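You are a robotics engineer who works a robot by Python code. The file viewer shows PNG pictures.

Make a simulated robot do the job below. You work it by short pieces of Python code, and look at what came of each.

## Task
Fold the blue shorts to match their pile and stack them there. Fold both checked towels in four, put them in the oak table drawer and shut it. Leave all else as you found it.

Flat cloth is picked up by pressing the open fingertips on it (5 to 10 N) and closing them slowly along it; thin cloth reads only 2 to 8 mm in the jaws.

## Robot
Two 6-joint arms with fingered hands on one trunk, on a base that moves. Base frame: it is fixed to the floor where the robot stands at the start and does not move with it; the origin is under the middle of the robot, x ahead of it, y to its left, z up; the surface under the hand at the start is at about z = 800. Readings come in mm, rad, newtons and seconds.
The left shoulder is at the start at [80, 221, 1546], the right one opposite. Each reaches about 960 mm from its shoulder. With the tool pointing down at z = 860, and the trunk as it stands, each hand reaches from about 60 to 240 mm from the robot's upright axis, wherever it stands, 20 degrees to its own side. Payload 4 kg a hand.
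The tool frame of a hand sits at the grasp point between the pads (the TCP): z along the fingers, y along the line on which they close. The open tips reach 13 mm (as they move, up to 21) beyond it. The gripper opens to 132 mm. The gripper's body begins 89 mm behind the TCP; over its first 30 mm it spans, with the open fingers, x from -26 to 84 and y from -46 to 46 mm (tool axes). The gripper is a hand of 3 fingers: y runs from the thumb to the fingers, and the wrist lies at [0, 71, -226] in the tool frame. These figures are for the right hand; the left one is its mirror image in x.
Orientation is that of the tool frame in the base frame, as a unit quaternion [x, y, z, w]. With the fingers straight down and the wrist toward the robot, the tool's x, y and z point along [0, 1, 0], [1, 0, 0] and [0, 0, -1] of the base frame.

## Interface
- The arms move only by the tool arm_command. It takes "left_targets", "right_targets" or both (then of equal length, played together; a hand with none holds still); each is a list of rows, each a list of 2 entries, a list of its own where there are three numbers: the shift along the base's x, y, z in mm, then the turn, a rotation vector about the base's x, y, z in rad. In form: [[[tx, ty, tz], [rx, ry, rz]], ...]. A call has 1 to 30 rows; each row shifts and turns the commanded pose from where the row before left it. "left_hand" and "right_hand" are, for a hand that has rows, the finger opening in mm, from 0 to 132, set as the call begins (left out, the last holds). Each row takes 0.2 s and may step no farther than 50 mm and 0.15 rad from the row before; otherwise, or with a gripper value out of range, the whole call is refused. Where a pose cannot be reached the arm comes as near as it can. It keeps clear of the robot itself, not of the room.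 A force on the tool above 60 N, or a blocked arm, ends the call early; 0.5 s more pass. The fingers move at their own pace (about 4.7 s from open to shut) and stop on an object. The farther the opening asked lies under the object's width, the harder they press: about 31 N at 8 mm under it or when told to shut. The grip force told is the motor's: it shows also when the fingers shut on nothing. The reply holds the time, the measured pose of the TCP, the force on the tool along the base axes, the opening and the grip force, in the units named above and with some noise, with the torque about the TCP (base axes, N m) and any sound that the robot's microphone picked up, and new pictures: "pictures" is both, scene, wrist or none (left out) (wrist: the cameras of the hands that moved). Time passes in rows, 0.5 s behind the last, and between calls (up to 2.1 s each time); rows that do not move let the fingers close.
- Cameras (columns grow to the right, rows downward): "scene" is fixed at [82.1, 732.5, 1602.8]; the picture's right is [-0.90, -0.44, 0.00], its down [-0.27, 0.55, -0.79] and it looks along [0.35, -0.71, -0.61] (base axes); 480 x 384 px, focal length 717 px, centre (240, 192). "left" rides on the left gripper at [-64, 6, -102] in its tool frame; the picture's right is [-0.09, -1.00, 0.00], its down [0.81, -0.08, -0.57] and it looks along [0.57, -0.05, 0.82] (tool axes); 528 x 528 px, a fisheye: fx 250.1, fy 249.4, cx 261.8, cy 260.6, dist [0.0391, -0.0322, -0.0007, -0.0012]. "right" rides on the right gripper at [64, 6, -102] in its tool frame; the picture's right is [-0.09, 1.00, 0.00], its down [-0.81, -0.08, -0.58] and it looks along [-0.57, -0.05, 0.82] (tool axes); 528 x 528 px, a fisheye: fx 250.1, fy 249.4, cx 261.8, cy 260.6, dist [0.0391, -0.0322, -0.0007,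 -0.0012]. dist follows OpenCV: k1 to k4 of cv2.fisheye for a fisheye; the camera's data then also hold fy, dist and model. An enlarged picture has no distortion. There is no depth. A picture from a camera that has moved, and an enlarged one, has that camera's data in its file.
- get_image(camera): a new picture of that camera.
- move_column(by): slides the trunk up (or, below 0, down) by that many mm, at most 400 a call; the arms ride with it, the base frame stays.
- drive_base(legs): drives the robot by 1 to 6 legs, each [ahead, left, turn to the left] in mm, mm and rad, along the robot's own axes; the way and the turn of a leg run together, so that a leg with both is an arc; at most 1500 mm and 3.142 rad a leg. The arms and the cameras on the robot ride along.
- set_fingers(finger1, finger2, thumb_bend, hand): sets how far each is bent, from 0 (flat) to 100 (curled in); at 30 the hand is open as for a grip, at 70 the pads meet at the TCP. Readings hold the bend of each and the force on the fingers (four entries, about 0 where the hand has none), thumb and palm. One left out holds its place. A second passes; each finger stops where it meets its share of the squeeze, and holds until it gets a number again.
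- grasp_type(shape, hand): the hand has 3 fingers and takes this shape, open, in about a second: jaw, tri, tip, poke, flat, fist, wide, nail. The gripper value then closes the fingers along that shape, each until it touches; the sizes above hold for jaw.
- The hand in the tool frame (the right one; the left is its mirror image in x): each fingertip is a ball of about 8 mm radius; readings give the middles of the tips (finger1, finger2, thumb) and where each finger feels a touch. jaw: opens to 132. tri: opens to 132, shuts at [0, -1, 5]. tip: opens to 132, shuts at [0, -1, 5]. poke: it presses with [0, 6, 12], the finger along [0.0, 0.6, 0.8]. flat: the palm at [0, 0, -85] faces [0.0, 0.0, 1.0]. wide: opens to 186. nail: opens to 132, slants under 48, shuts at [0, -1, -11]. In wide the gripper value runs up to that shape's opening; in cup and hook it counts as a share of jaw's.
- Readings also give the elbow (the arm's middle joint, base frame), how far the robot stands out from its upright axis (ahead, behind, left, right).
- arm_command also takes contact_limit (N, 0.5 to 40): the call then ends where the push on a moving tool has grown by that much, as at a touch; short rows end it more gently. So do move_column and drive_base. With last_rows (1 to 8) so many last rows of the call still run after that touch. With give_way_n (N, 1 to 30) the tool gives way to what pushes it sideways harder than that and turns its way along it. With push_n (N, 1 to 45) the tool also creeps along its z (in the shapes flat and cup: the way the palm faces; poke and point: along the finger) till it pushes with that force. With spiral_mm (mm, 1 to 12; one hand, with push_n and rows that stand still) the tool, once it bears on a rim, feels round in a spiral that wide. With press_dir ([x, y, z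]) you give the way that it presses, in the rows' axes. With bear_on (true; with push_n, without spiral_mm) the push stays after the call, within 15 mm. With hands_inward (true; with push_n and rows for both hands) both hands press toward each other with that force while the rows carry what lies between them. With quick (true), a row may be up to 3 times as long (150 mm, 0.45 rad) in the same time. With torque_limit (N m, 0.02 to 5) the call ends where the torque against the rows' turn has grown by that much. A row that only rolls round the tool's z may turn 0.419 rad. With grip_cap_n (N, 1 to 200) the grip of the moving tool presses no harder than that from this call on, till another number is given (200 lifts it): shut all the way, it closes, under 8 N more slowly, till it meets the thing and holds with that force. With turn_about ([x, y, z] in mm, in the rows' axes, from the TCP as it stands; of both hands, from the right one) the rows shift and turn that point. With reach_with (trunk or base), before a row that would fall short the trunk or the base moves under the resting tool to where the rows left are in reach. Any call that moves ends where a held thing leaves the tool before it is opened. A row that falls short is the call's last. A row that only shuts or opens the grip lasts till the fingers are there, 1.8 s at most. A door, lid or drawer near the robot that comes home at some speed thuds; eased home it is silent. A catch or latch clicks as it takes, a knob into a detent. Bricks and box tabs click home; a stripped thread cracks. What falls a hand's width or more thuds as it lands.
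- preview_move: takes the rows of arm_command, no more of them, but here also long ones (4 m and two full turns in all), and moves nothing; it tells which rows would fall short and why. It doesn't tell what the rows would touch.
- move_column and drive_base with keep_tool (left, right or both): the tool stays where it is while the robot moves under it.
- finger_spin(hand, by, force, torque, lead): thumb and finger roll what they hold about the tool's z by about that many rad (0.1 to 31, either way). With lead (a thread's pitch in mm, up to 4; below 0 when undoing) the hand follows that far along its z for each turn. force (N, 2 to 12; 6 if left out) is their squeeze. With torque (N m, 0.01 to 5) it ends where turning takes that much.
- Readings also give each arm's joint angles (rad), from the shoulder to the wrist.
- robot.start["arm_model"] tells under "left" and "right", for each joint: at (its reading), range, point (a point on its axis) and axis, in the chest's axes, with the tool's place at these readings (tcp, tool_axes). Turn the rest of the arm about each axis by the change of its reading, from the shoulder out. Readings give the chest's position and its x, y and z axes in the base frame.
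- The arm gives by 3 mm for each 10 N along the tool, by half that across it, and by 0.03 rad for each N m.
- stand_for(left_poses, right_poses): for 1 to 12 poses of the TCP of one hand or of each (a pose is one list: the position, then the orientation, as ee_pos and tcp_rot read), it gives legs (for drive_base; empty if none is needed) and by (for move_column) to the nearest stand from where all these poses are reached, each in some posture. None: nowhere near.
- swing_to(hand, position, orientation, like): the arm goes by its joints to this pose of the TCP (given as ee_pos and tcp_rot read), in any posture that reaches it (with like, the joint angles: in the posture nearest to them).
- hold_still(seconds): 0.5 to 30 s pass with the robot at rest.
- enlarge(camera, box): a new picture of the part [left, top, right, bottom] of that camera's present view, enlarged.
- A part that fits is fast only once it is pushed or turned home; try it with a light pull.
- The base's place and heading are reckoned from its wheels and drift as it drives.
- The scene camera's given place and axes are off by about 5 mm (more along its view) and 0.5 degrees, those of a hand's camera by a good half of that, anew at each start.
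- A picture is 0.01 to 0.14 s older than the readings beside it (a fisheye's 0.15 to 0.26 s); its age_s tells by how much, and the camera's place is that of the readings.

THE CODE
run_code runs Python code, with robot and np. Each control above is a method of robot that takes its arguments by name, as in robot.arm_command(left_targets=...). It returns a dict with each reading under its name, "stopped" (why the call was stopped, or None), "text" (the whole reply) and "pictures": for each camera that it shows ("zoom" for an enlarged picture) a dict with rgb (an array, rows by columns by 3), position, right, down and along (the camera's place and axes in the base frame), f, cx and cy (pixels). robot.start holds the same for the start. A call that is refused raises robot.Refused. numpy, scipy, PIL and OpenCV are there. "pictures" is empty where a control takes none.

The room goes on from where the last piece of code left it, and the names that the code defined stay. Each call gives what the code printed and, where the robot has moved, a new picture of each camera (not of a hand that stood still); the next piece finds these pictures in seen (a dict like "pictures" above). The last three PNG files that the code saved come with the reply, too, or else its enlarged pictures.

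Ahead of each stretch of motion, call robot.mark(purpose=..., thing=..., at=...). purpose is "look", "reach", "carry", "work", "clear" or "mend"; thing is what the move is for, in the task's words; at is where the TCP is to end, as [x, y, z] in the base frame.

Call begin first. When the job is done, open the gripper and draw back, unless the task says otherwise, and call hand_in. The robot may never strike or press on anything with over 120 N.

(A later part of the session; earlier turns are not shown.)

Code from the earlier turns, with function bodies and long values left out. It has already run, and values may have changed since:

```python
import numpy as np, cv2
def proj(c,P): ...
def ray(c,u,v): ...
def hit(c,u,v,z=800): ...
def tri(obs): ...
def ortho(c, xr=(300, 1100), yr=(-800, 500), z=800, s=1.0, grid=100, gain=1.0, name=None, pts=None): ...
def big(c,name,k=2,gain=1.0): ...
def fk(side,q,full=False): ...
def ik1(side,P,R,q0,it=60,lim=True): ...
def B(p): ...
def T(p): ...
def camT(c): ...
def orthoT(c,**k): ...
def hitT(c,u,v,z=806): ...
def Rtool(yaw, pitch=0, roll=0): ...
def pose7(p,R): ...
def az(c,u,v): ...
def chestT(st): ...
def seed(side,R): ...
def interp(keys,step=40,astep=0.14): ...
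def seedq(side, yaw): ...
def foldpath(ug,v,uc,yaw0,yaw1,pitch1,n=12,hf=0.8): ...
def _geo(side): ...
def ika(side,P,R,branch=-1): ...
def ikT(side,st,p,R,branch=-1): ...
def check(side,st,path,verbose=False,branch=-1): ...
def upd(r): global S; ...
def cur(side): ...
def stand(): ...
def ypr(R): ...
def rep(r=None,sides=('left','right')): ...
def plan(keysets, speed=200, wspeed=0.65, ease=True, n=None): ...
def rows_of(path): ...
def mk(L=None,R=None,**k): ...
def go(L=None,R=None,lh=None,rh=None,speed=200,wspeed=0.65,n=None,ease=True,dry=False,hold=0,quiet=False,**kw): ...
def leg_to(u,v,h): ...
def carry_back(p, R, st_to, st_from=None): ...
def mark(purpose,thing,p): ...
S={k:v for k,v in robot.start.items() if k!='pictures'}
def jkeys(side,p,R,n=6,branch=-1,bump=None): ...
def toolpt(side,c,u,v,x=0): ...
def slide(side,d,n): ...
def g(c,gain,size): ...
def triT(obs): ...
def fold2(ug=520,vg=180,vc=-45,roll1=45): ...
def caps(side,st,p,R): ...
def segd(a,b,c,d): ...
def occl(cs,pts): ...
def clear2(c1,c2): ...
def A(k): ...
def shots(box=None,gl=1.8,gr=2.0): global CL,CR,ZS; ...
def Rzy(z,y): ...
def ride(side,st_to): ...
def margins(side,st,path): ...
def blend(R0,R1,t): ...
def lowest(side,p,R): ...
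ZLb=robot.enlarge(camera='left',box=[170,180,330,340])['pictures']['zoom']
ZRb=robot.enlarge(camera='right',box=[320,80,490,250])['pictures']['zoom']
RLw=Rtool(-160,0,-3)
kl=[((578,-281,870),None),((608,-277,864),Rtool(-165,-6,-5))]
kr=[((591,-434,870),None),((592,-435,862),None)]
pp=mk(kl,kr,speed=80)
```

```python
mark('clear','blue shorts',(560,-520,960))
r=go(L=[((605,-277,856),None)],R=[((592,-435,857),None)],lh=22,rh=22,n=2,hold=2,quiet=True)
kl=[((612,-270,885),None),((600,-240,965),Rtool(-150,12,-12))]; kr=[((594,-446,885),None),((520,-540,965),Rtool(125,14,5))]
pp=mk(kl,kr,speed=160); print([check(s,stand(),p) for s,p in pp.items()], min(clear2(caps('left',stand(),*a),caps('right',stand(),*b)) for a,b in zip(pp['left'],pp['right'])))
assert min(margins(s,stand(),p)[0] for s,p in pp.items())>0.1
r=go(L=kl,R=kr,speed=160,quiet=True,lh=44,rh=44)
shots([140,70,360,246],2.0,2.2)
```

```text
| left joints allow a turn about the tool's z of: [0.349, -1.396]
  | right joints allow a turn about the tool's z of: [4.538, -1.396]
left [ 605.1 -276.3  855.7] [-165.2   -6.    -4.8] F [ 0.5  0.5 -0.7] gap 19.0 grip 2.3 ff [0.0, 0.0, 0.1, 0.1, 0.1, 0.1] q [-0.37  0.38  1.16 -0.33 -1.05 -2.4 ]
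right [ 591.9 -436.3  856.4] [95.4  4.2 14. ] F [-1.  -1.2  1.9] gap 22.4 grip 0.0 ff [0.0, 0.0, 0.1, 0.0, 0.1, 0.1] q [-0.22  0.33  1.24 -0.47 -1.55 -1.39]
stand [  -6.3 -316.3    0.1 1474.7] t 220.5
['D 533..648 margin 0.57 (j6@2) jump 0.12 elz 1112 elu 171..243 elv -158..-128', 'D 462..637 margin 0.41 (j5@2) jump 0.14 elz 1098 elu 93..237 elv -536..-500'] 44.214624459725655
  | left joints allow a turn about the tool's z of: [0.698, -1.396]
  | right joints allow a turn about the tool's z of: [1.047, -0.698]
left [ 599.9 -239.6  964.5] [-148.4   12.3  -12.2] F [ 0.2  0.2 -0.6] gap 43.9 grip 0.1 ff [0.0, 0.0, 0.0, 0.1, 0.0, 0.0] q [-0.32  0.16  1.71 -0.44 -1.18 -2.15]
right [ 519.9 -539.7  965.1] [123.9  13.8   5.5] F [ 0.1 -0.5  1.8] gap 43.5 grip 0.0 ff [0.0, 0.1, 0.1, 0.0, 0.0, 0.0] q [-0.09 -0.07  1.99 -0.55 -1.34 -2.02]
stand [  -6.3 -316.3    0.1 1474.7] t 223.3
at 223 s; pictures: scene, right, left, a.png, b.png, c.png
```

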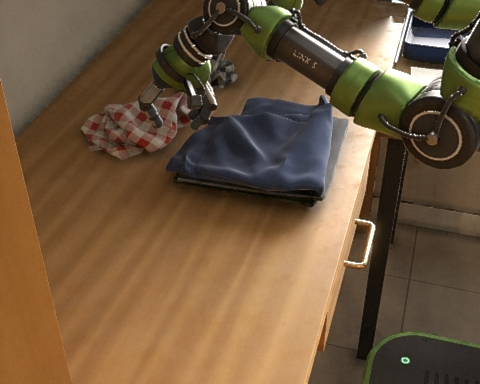

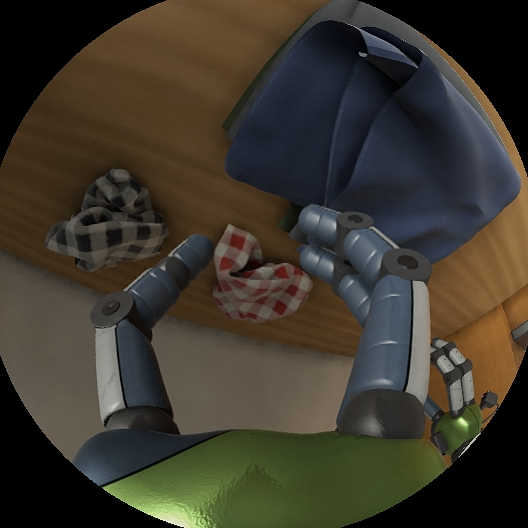

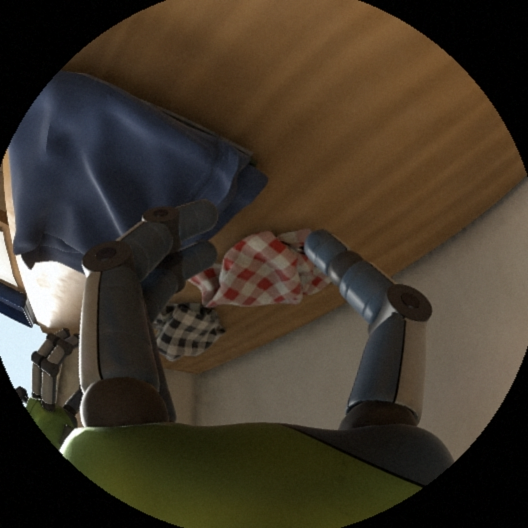

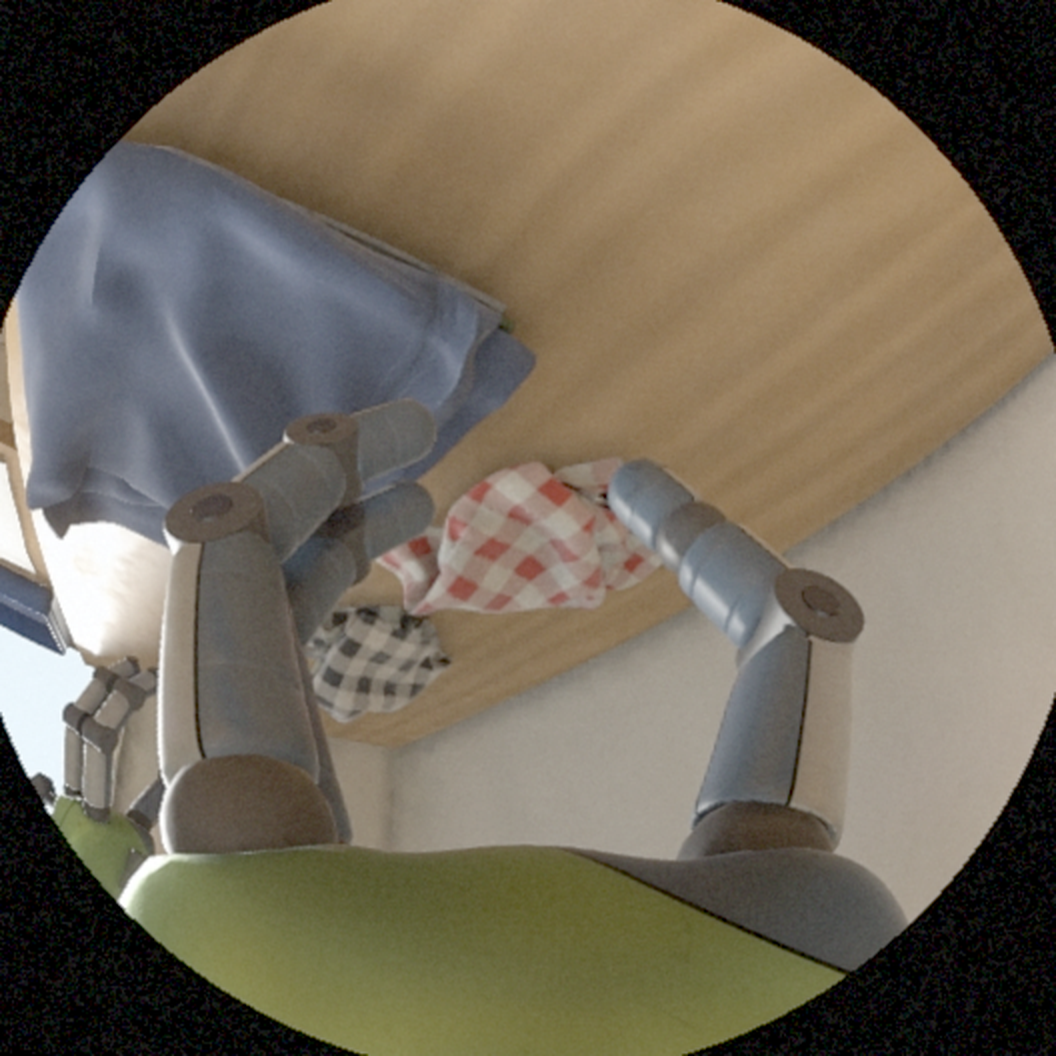

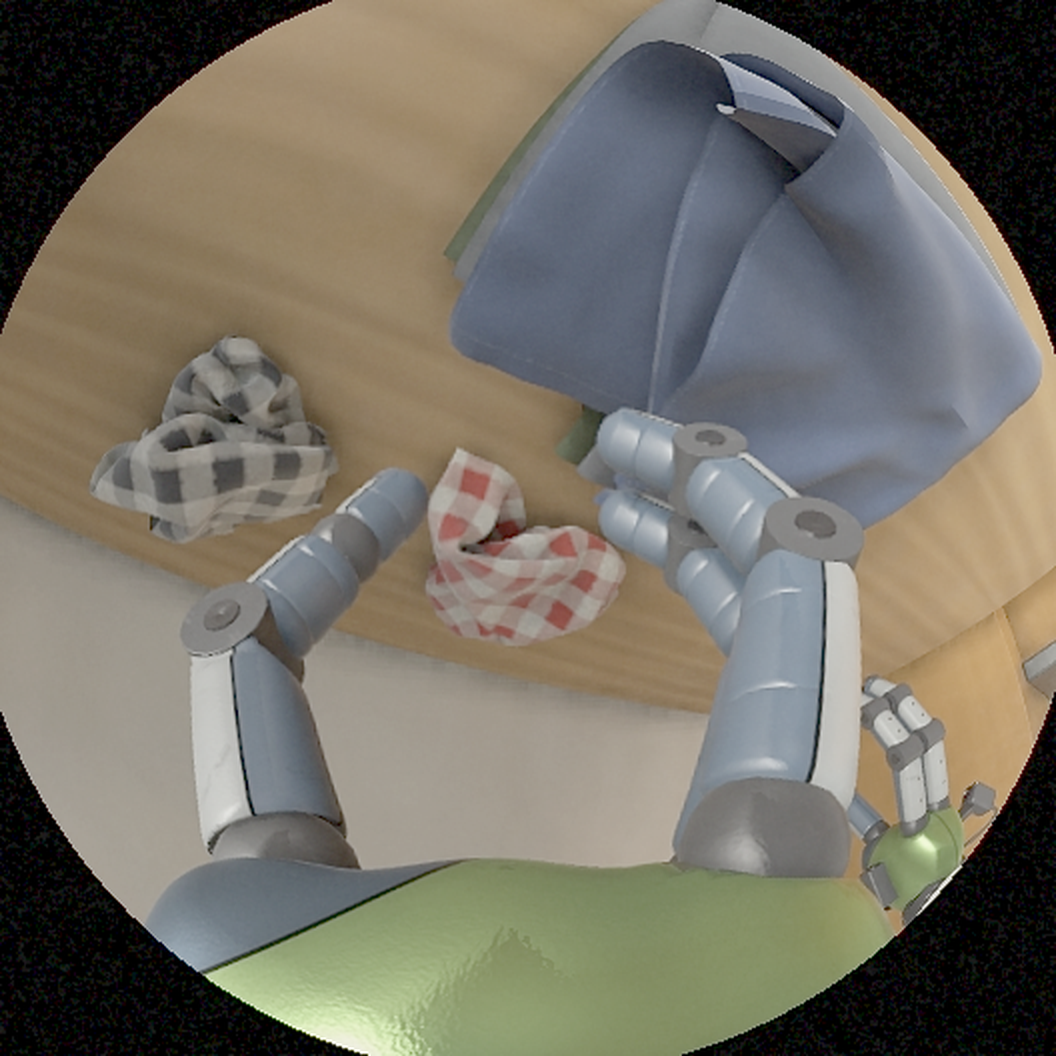

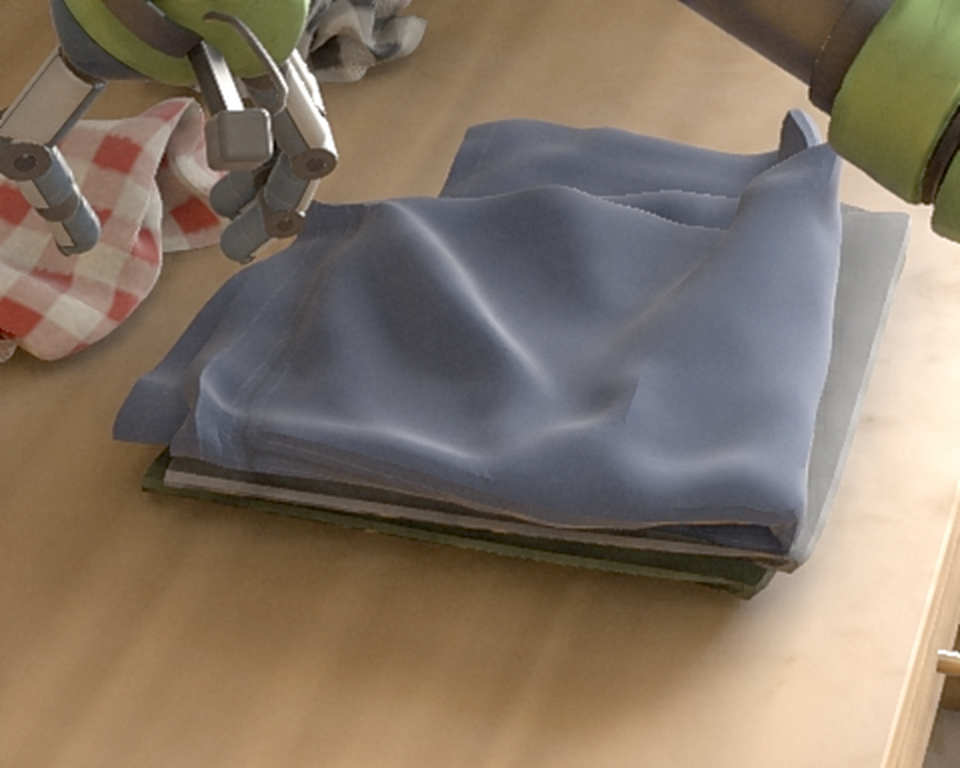

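```python
ZRb=robot.enlarge(camera='right',box=[310,0,460,150])['pictures']['zoom']; big(ZRb,'a.png',2,2.3)
print('inner tip',triT([(ZS,793/2,112/2),(CR,722/2,108/2)]), triT([(CL,62/2,537/2),(CR,722/2,108/2)]))
print('outer',triT([(ZS,828/2,145/2),(CR,846/2,110/2)]),triT([(ZS,772/2,168/2),(CR,787/2,186/2)]))
orthoT(ZS,xr=(280,720),yr=(-640,-180),z=843,s=2.0,name='b.png',gain=1.9,grid=50)
orthoT(CR,xr=(280,720),yr=(-640,-180),z=843,s=2.0,name='c.png',gain=2.2,grid=50)
```

```text
inner tip (array([ 412.3, -533.3,  884.8]), array([5.4, 5.4])) (array([ 411.4, -529. ,  879. ]), array([5.5, 5.5]))
outer (array([ 386.5, -503.3,  888.6]), array([1.5, 1.5])) (array([ 415.9, -496.5,  876.1]), array([7.5, 7.5]))
at 223 s; pictures: a.png, b.png, c.png
```

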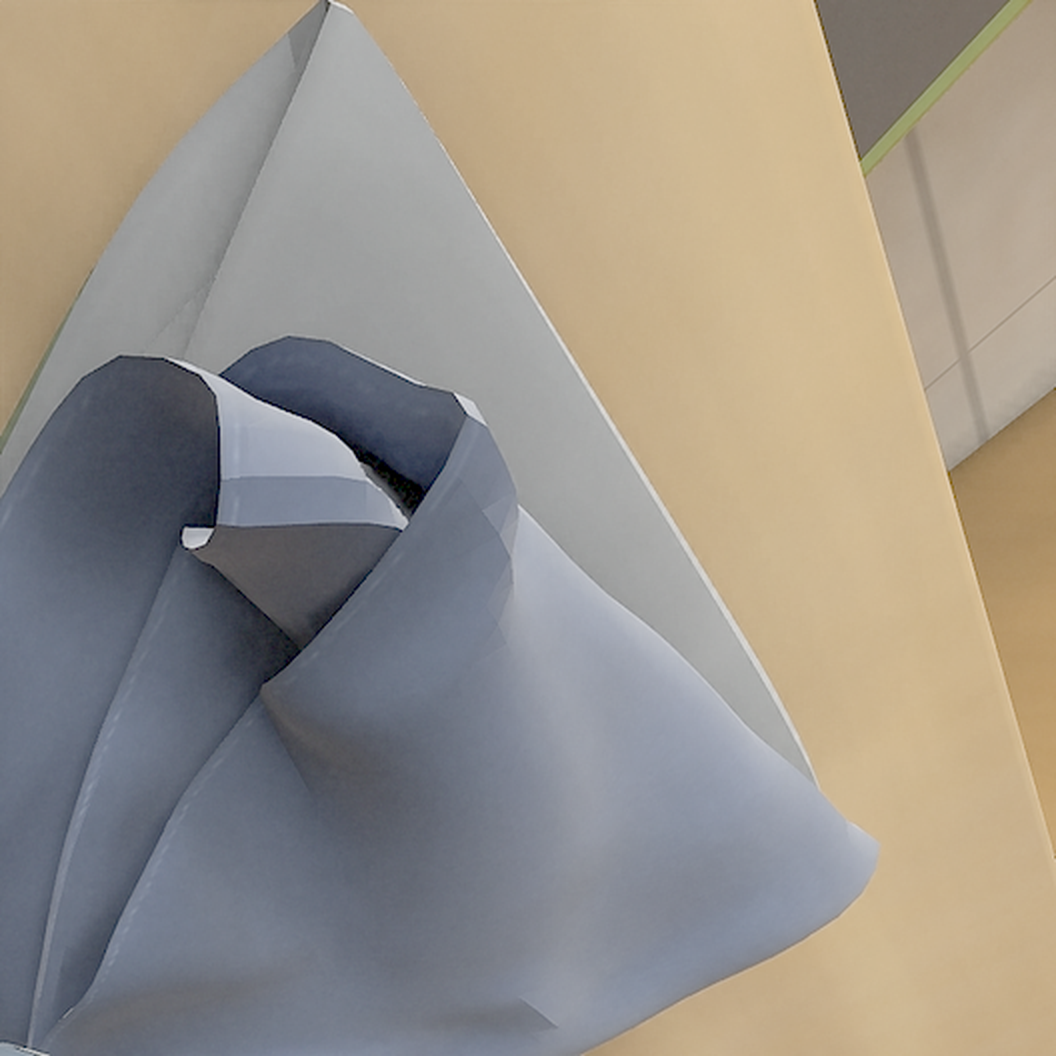

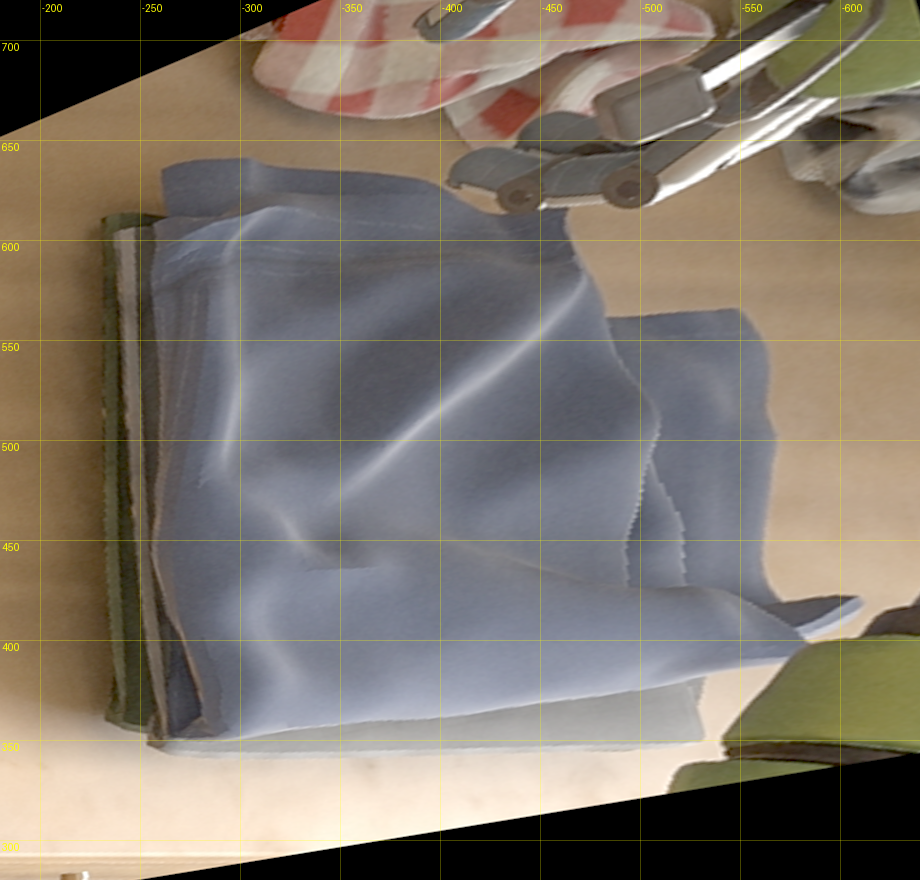

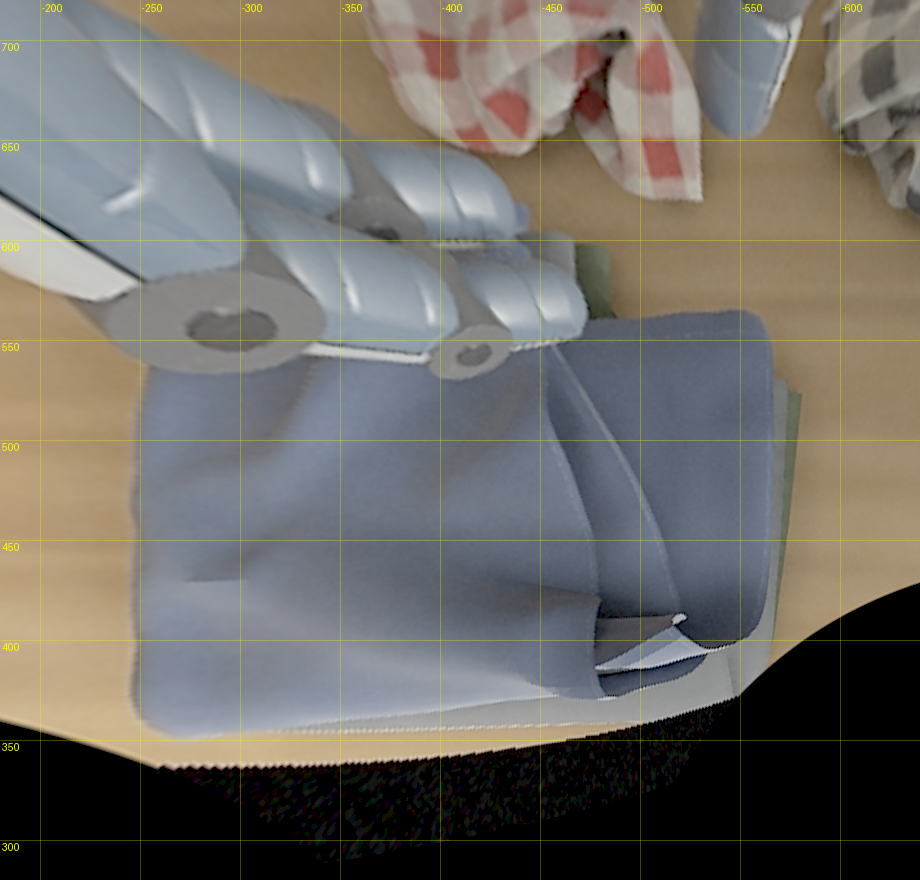

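```python
Rp=Rtool(158,18,0)
kr=[((490,-520,925),blend(cur('right')[1],Rp,.8)),((464,-519,890),Rp),((428,-520,880),Rp),((402,-521,866),Rp)]
pp=mk(None,kr,speed=110); print(check('right',stand(),pp['right']))
assert margins('right',stand(),pp['right'])[0]>0.1
mark('work','blue shorts',(402,-521,866))
r=go(R=kr,speed=110,quiet=True)
mark('clear','blue shorts',(470,-535,955))
r=go(R=[((403,-522,905),None),((470,-535,955),Rtool(140,12,0))],speed=160,quiet=True)
shots([140,70,360,246],2.0,2.2)
```

```text
D 458..470 margin 0.59 (j3@3) jump 0.12 elz 1097 elu -60..93 elv -567..-536
  | right joints allow a turn about the tool's z of: [2.094, -0.175]
right [ 401.4 -520.4  866.6] [157.   18.5  -0.2] F [-0.  -1.2  1. ] gap 43.2 grip 0.2 ff [0.0, 0.0, 0.1, 0.0, 0.0, 0.0] q [-0.21 -0.5   1.98 -0.72 -0.67 -2.11]
stand [  -6.3 -316.3    0.1 1474.7] t 225.8
  | right joints allow a turn about the tool's z of: [1.222, -0.524]
right [ 470.4 -534.7  954.1] [139.3  11.8   0.2] F [-0.4 -0.1  0.8] gap 43.5 grip 0.0 ff [0.0, 0.1, 0.0, 0.0, 0.1, 0.0] q [-0.15 -0.22  2.09 -0.57 -1.21 -2.22]
stand [  -6.3 -316.3    0.1 1474.7] t 228.1
at 228 s; pictures: scene, right, a.png, b.png, c.png
```

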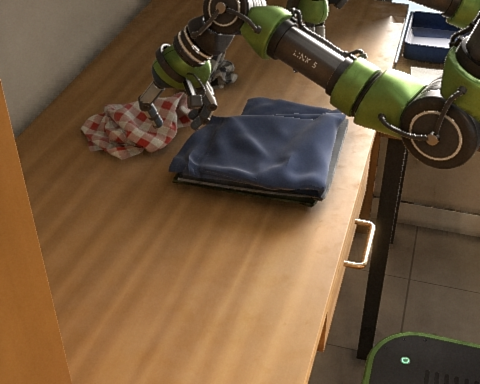

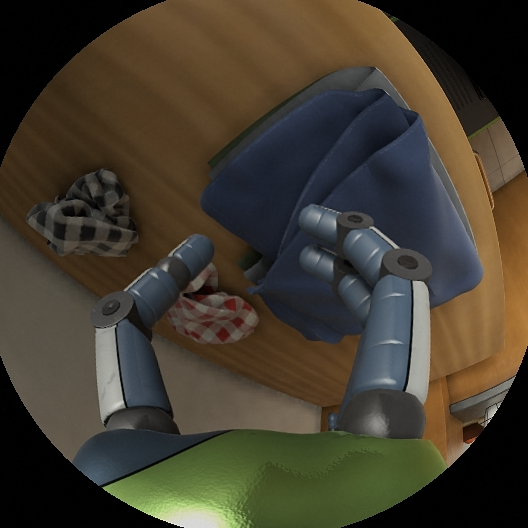

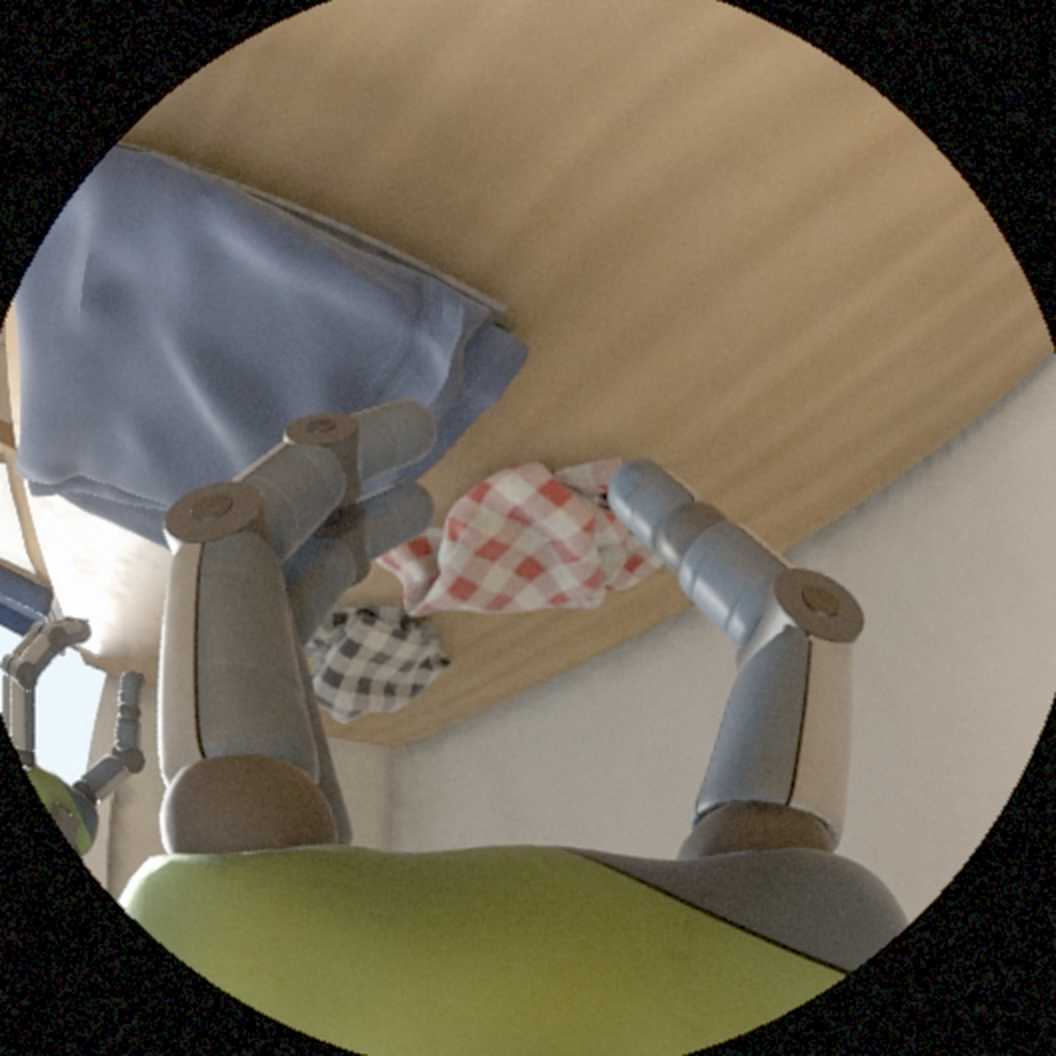

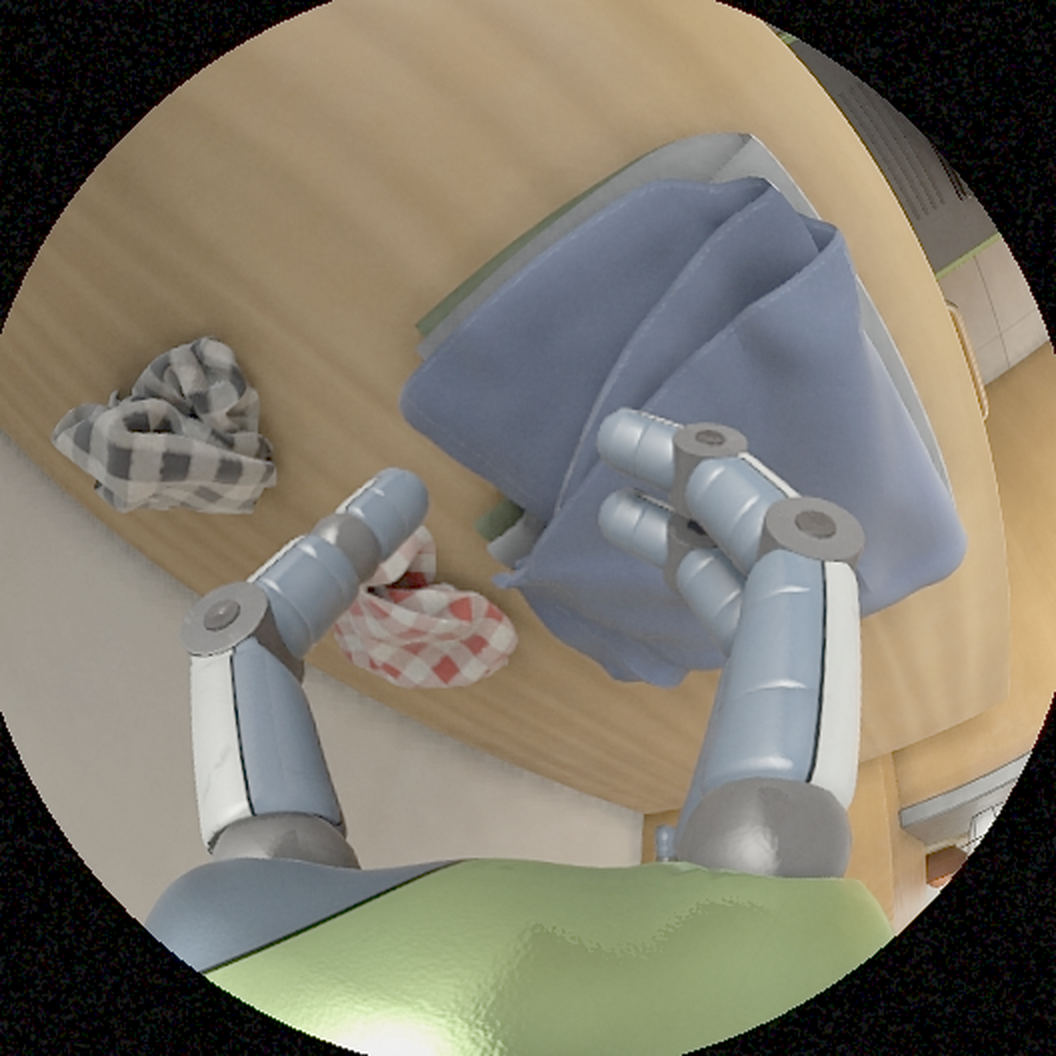

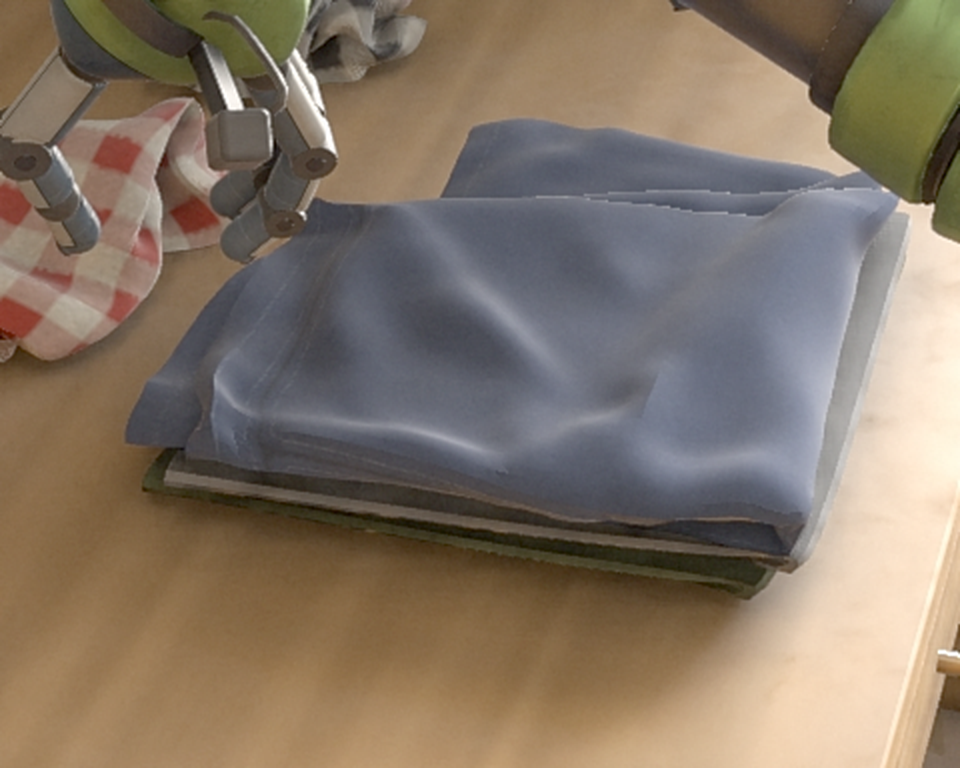

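```python
stT=(195,-316,0,1474.6)
print([np.round(ride(s,stT)[0]) for s in ('left','right')])
mark('reach','red checked towel',ride('right',stT)[0])
r=upd(robot.drive_base(legs=[leg_to(*stT[:3])])); rep(r)
shots([60,50,230,186],2.0,2.2)
```

```text
[array([ 801., -241.,  964.]), array([ 671., -535.,  954.])]
left [ 802.4 -238.6  965. ] [-148.3   12.3  -12.2] F [-0.4  0.2 -0.1] gap 43.9 grip 0.0 ff [0.1, 0.0, 0.0, 0.0, 0.0, 0.1] q [-0.33  0.16  1.71 -0.44 -1.18 -2.15]
right [ 673.5 -533.5  954.4] [139.3  11.9   0.1] F [-0.8 -0.4  0.8] gap 43.5 grip 0.0 ff [0.0, 0.1, 0.0, 0.0, 0.0, 0.0] q [-0.15 -0.22  2.09 -0.57 -1.21 -2.22]
stand [ 201.9 -311.9    0.  1474.7] t 230.7
at 231 s; pictures: scene, right, left, a.png, b.png, c.png
```

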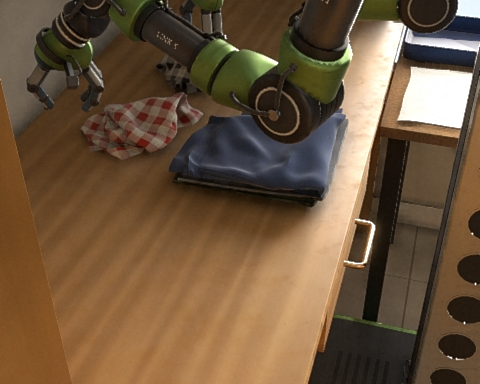

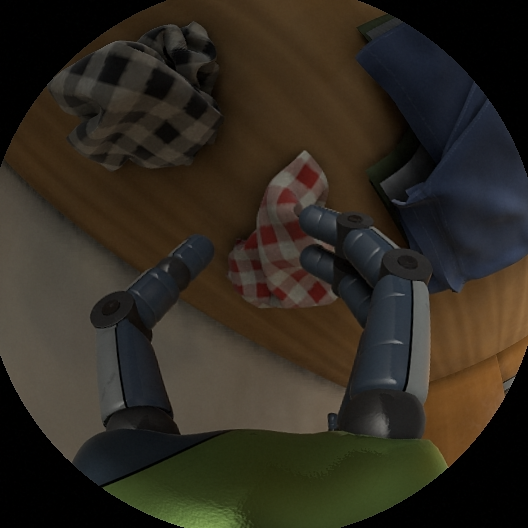

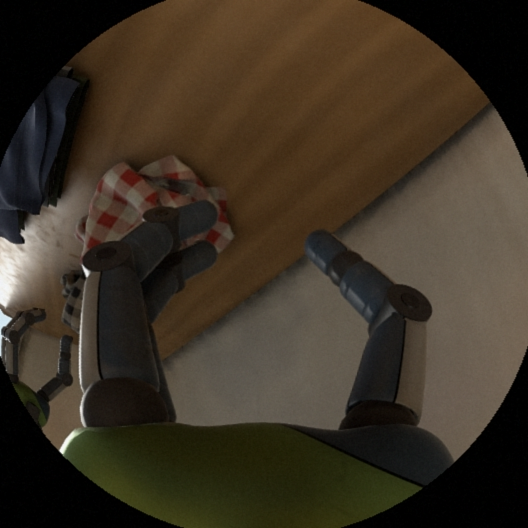

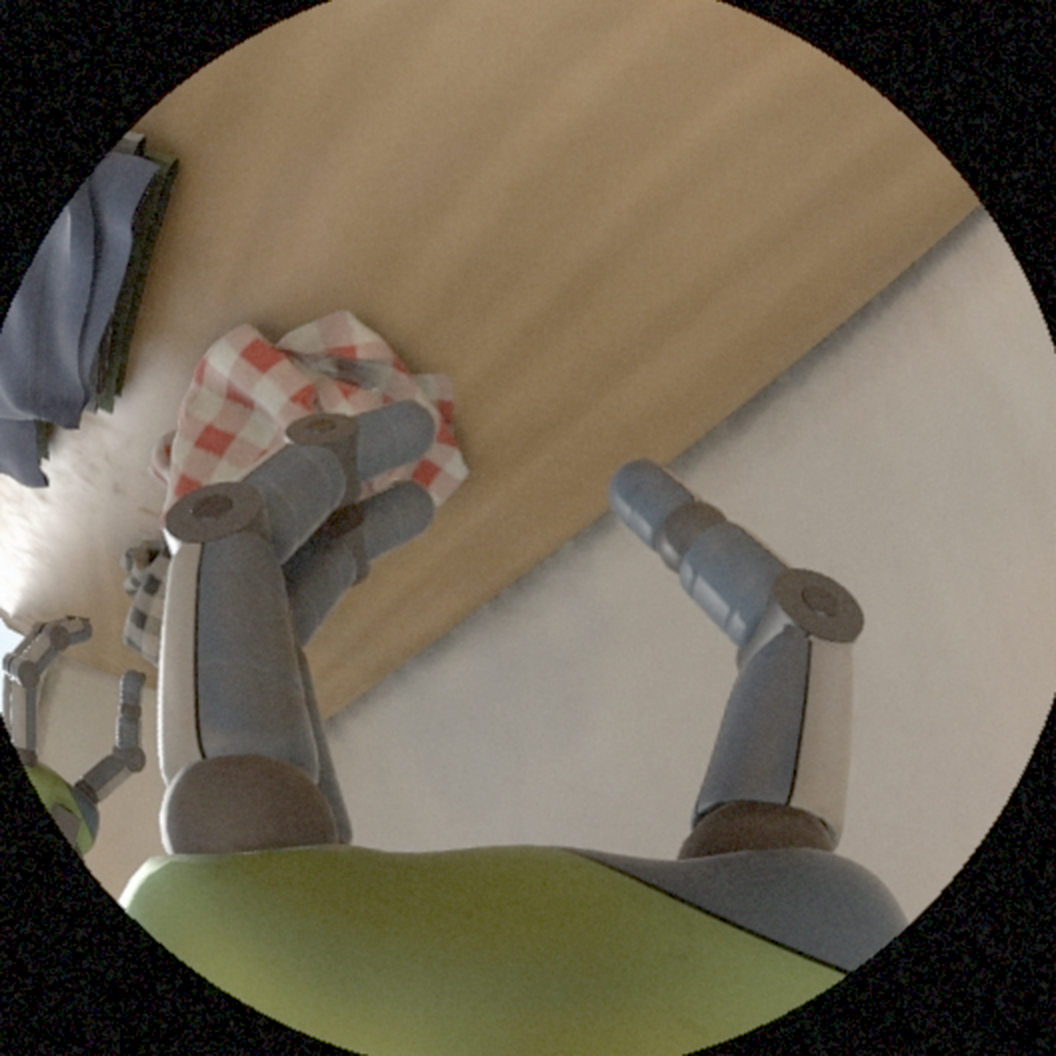

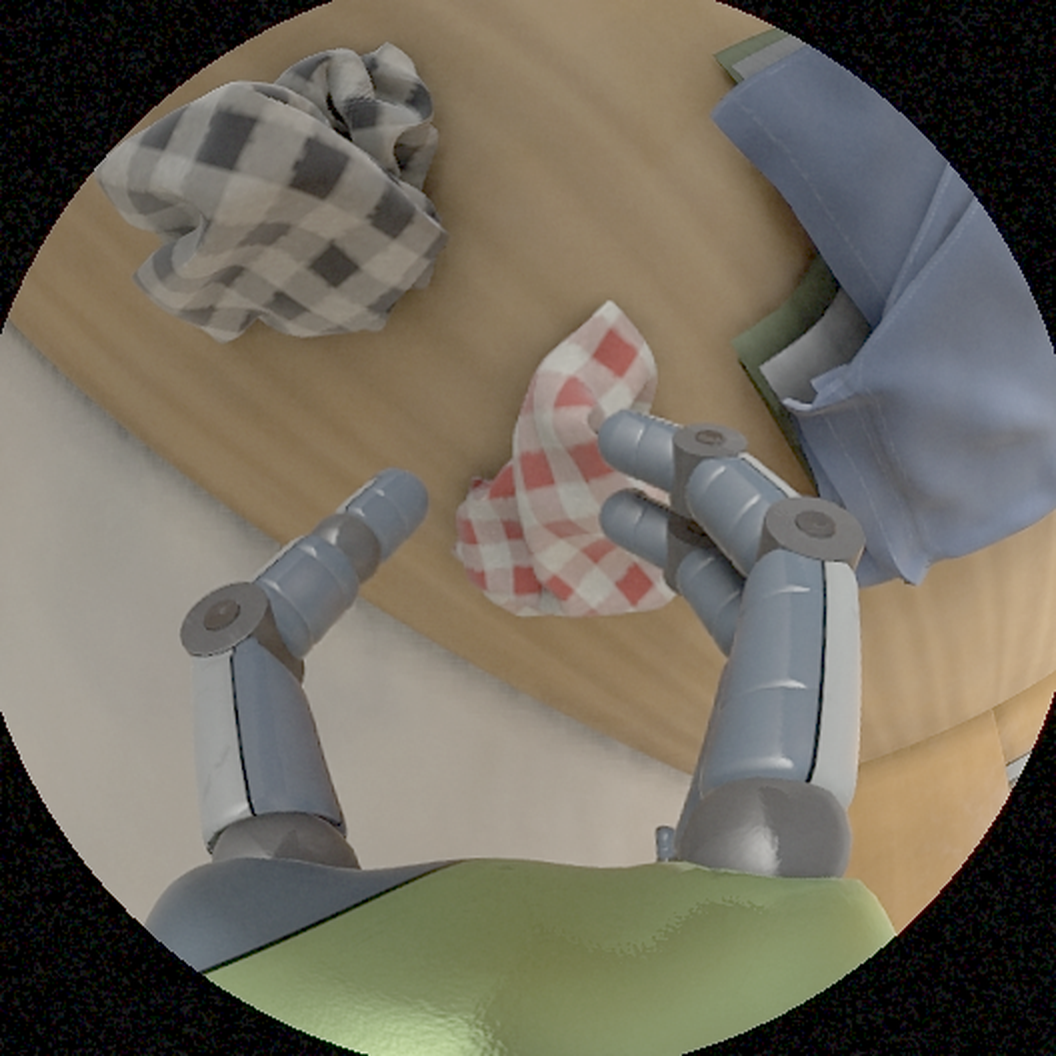

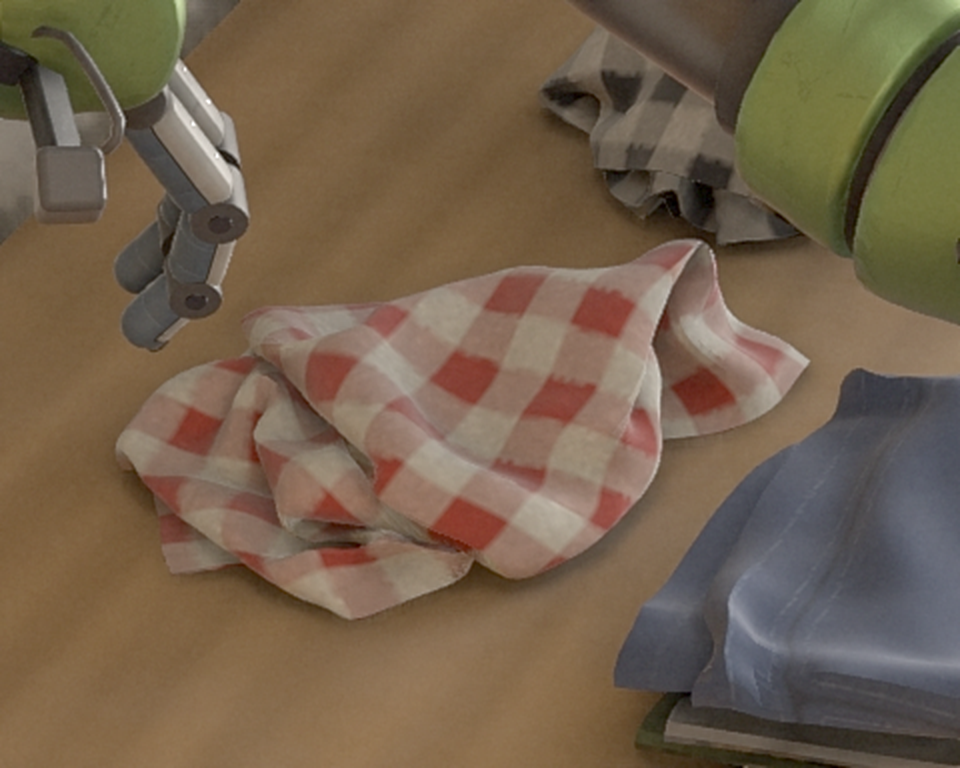

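```python
ZA=robot.enlarge(camera='right',box=[215,135,365,315])['pictures']['zoom']; big(ZA,'a.png',2,2.2)
ZB=robot.enlarge(camera='left',box=[75,135,245,275])['pictures']['zoom']; big(ZB,'b.png',2,2.4)
ZC=robot.enlarge(camera='scene',box=[76,105,150,164])['pictures']['zoom']; big(ZC,'c.png',2,1.9)
print('A',triT([(ZS,809/2,362/2),(CR,610/2,300/2)]),'B',triT([(ZS,170/2,573/2),(CL,450/2,374/2)]))
```

```text
A (array([ 656.2, -520.3,  807.4]), array([1.8, 1.8])) B (array([ 814.4, -310.4,  816.8]), array([0.4, 0.4]))
at 231 s; pictures: a.png, b.png, c.png
```

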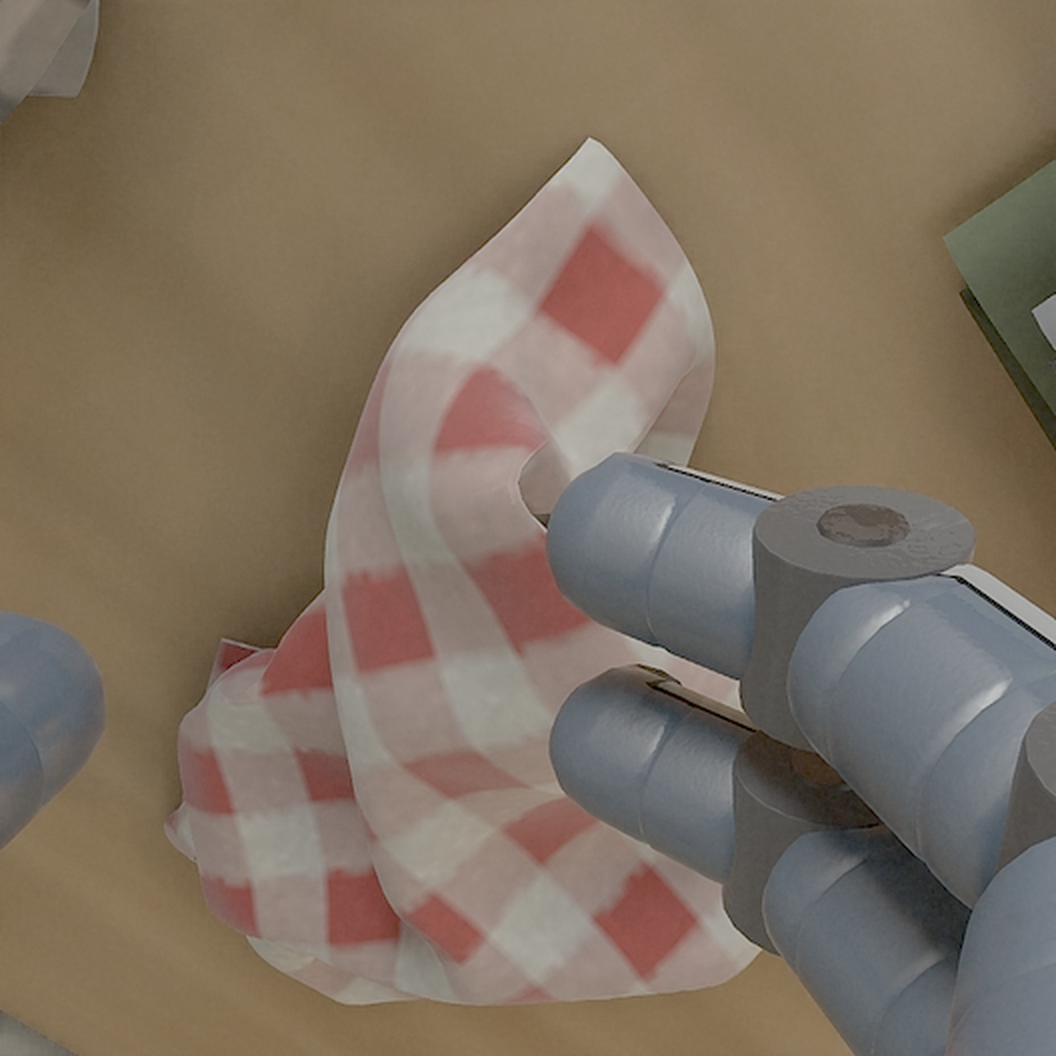

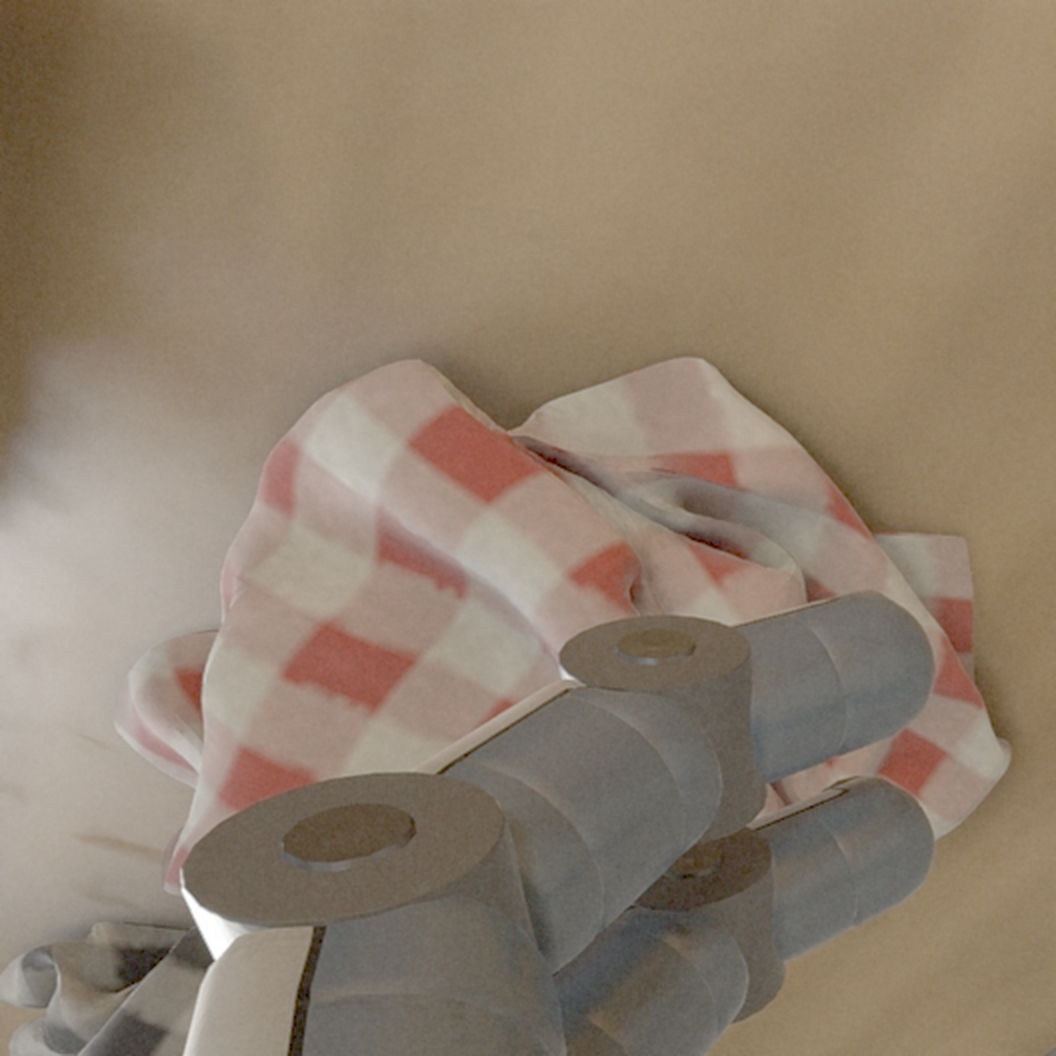

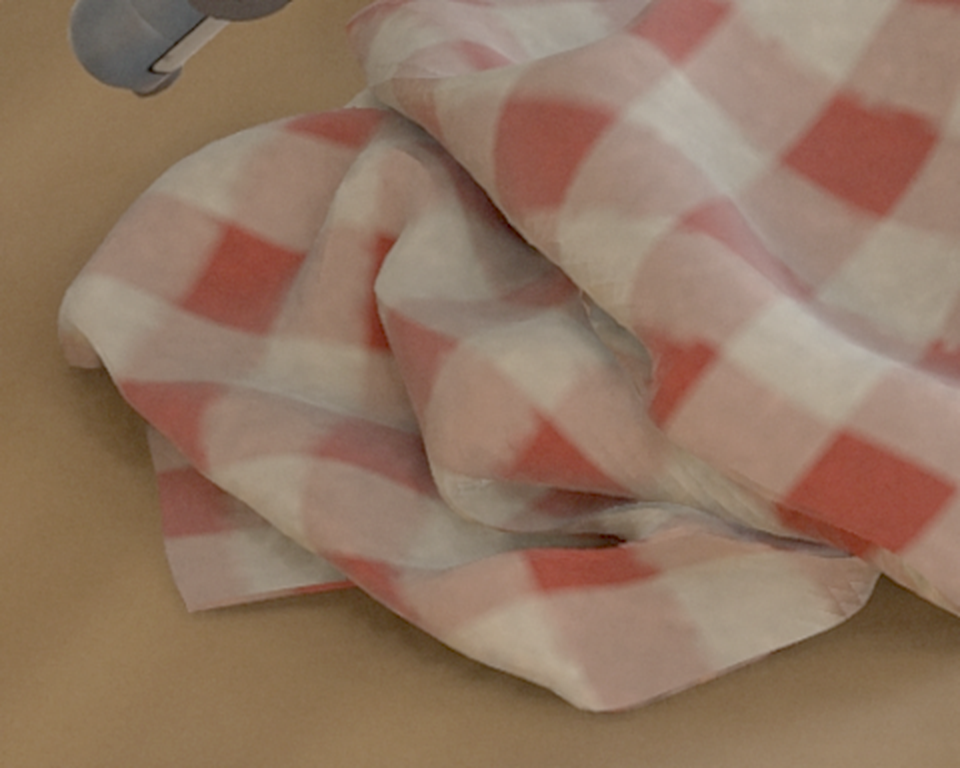

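```python
RA=Rtool(92,2,0)
kr=[((674,-518,868),RA)]; kl=[((700,-40,1000),Rtool(-110,25,-35))]
pp=mk(kl,kr,speed=170); print([check(s,stand(),p) for s,p in pp.items()], check('right',stand(),A([((674,-515,816),RA)])))
assert min(margins(s,stand(),p)[0] for s,p in pp.items())>0.08
CRa=CR
mark('reach','red checked towel',(674,-515,816))
r=go(L=kl,R=kr,rh=28,speed=170,quiet=True)
shots([60,50,230,186],2.0,2.2)
```

```text
['D 424..529 margin 0.47 (j3@9) jump 0.10 elz 1097 elu 272..374 elv -123..-91', 'D 429..547 margin 0.28 (j5@9) jump 0.11 elz 1097 elu 239..327 elv -540..-523'] D 585..585 margin 0.39 (j5@0) jump 0.00 elz 1101 elu 333..333 elv -521..-521
  | left joints allow a turn about the tool's z of: [0.873, -0.873]
  | right joints allow a turn about the tool's z of: [0.349, -1.396]
left [701.  -39.5 999.9] [-109.9   29.4  -34.7] F [-1.5 -1.3 -0.8] gap 43.9 grip 0.1 ff [0.0, 0.0, 0.0, 0.1, 0.0, 0.1] q [ 0.34 -0.13  2.1   0.03 -1.4  -1.92]
right [ 674.2 -517.6  868.3] [92.2  1.7  0. ] F [-0.7 -1.1  0.6] gap 27.9 grip 0.0 ff [0.0, 0.1, 0.0, 0.0, 0.0, 0.1] q [-0.22  0.02  1.64 -0.7  -1.74 -1.47]
stand [ 201.8 -311.9    0.  1474.7] t 233.4
at 233 s; pictures: scene, right, left, a.png, b.png, c.png
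```

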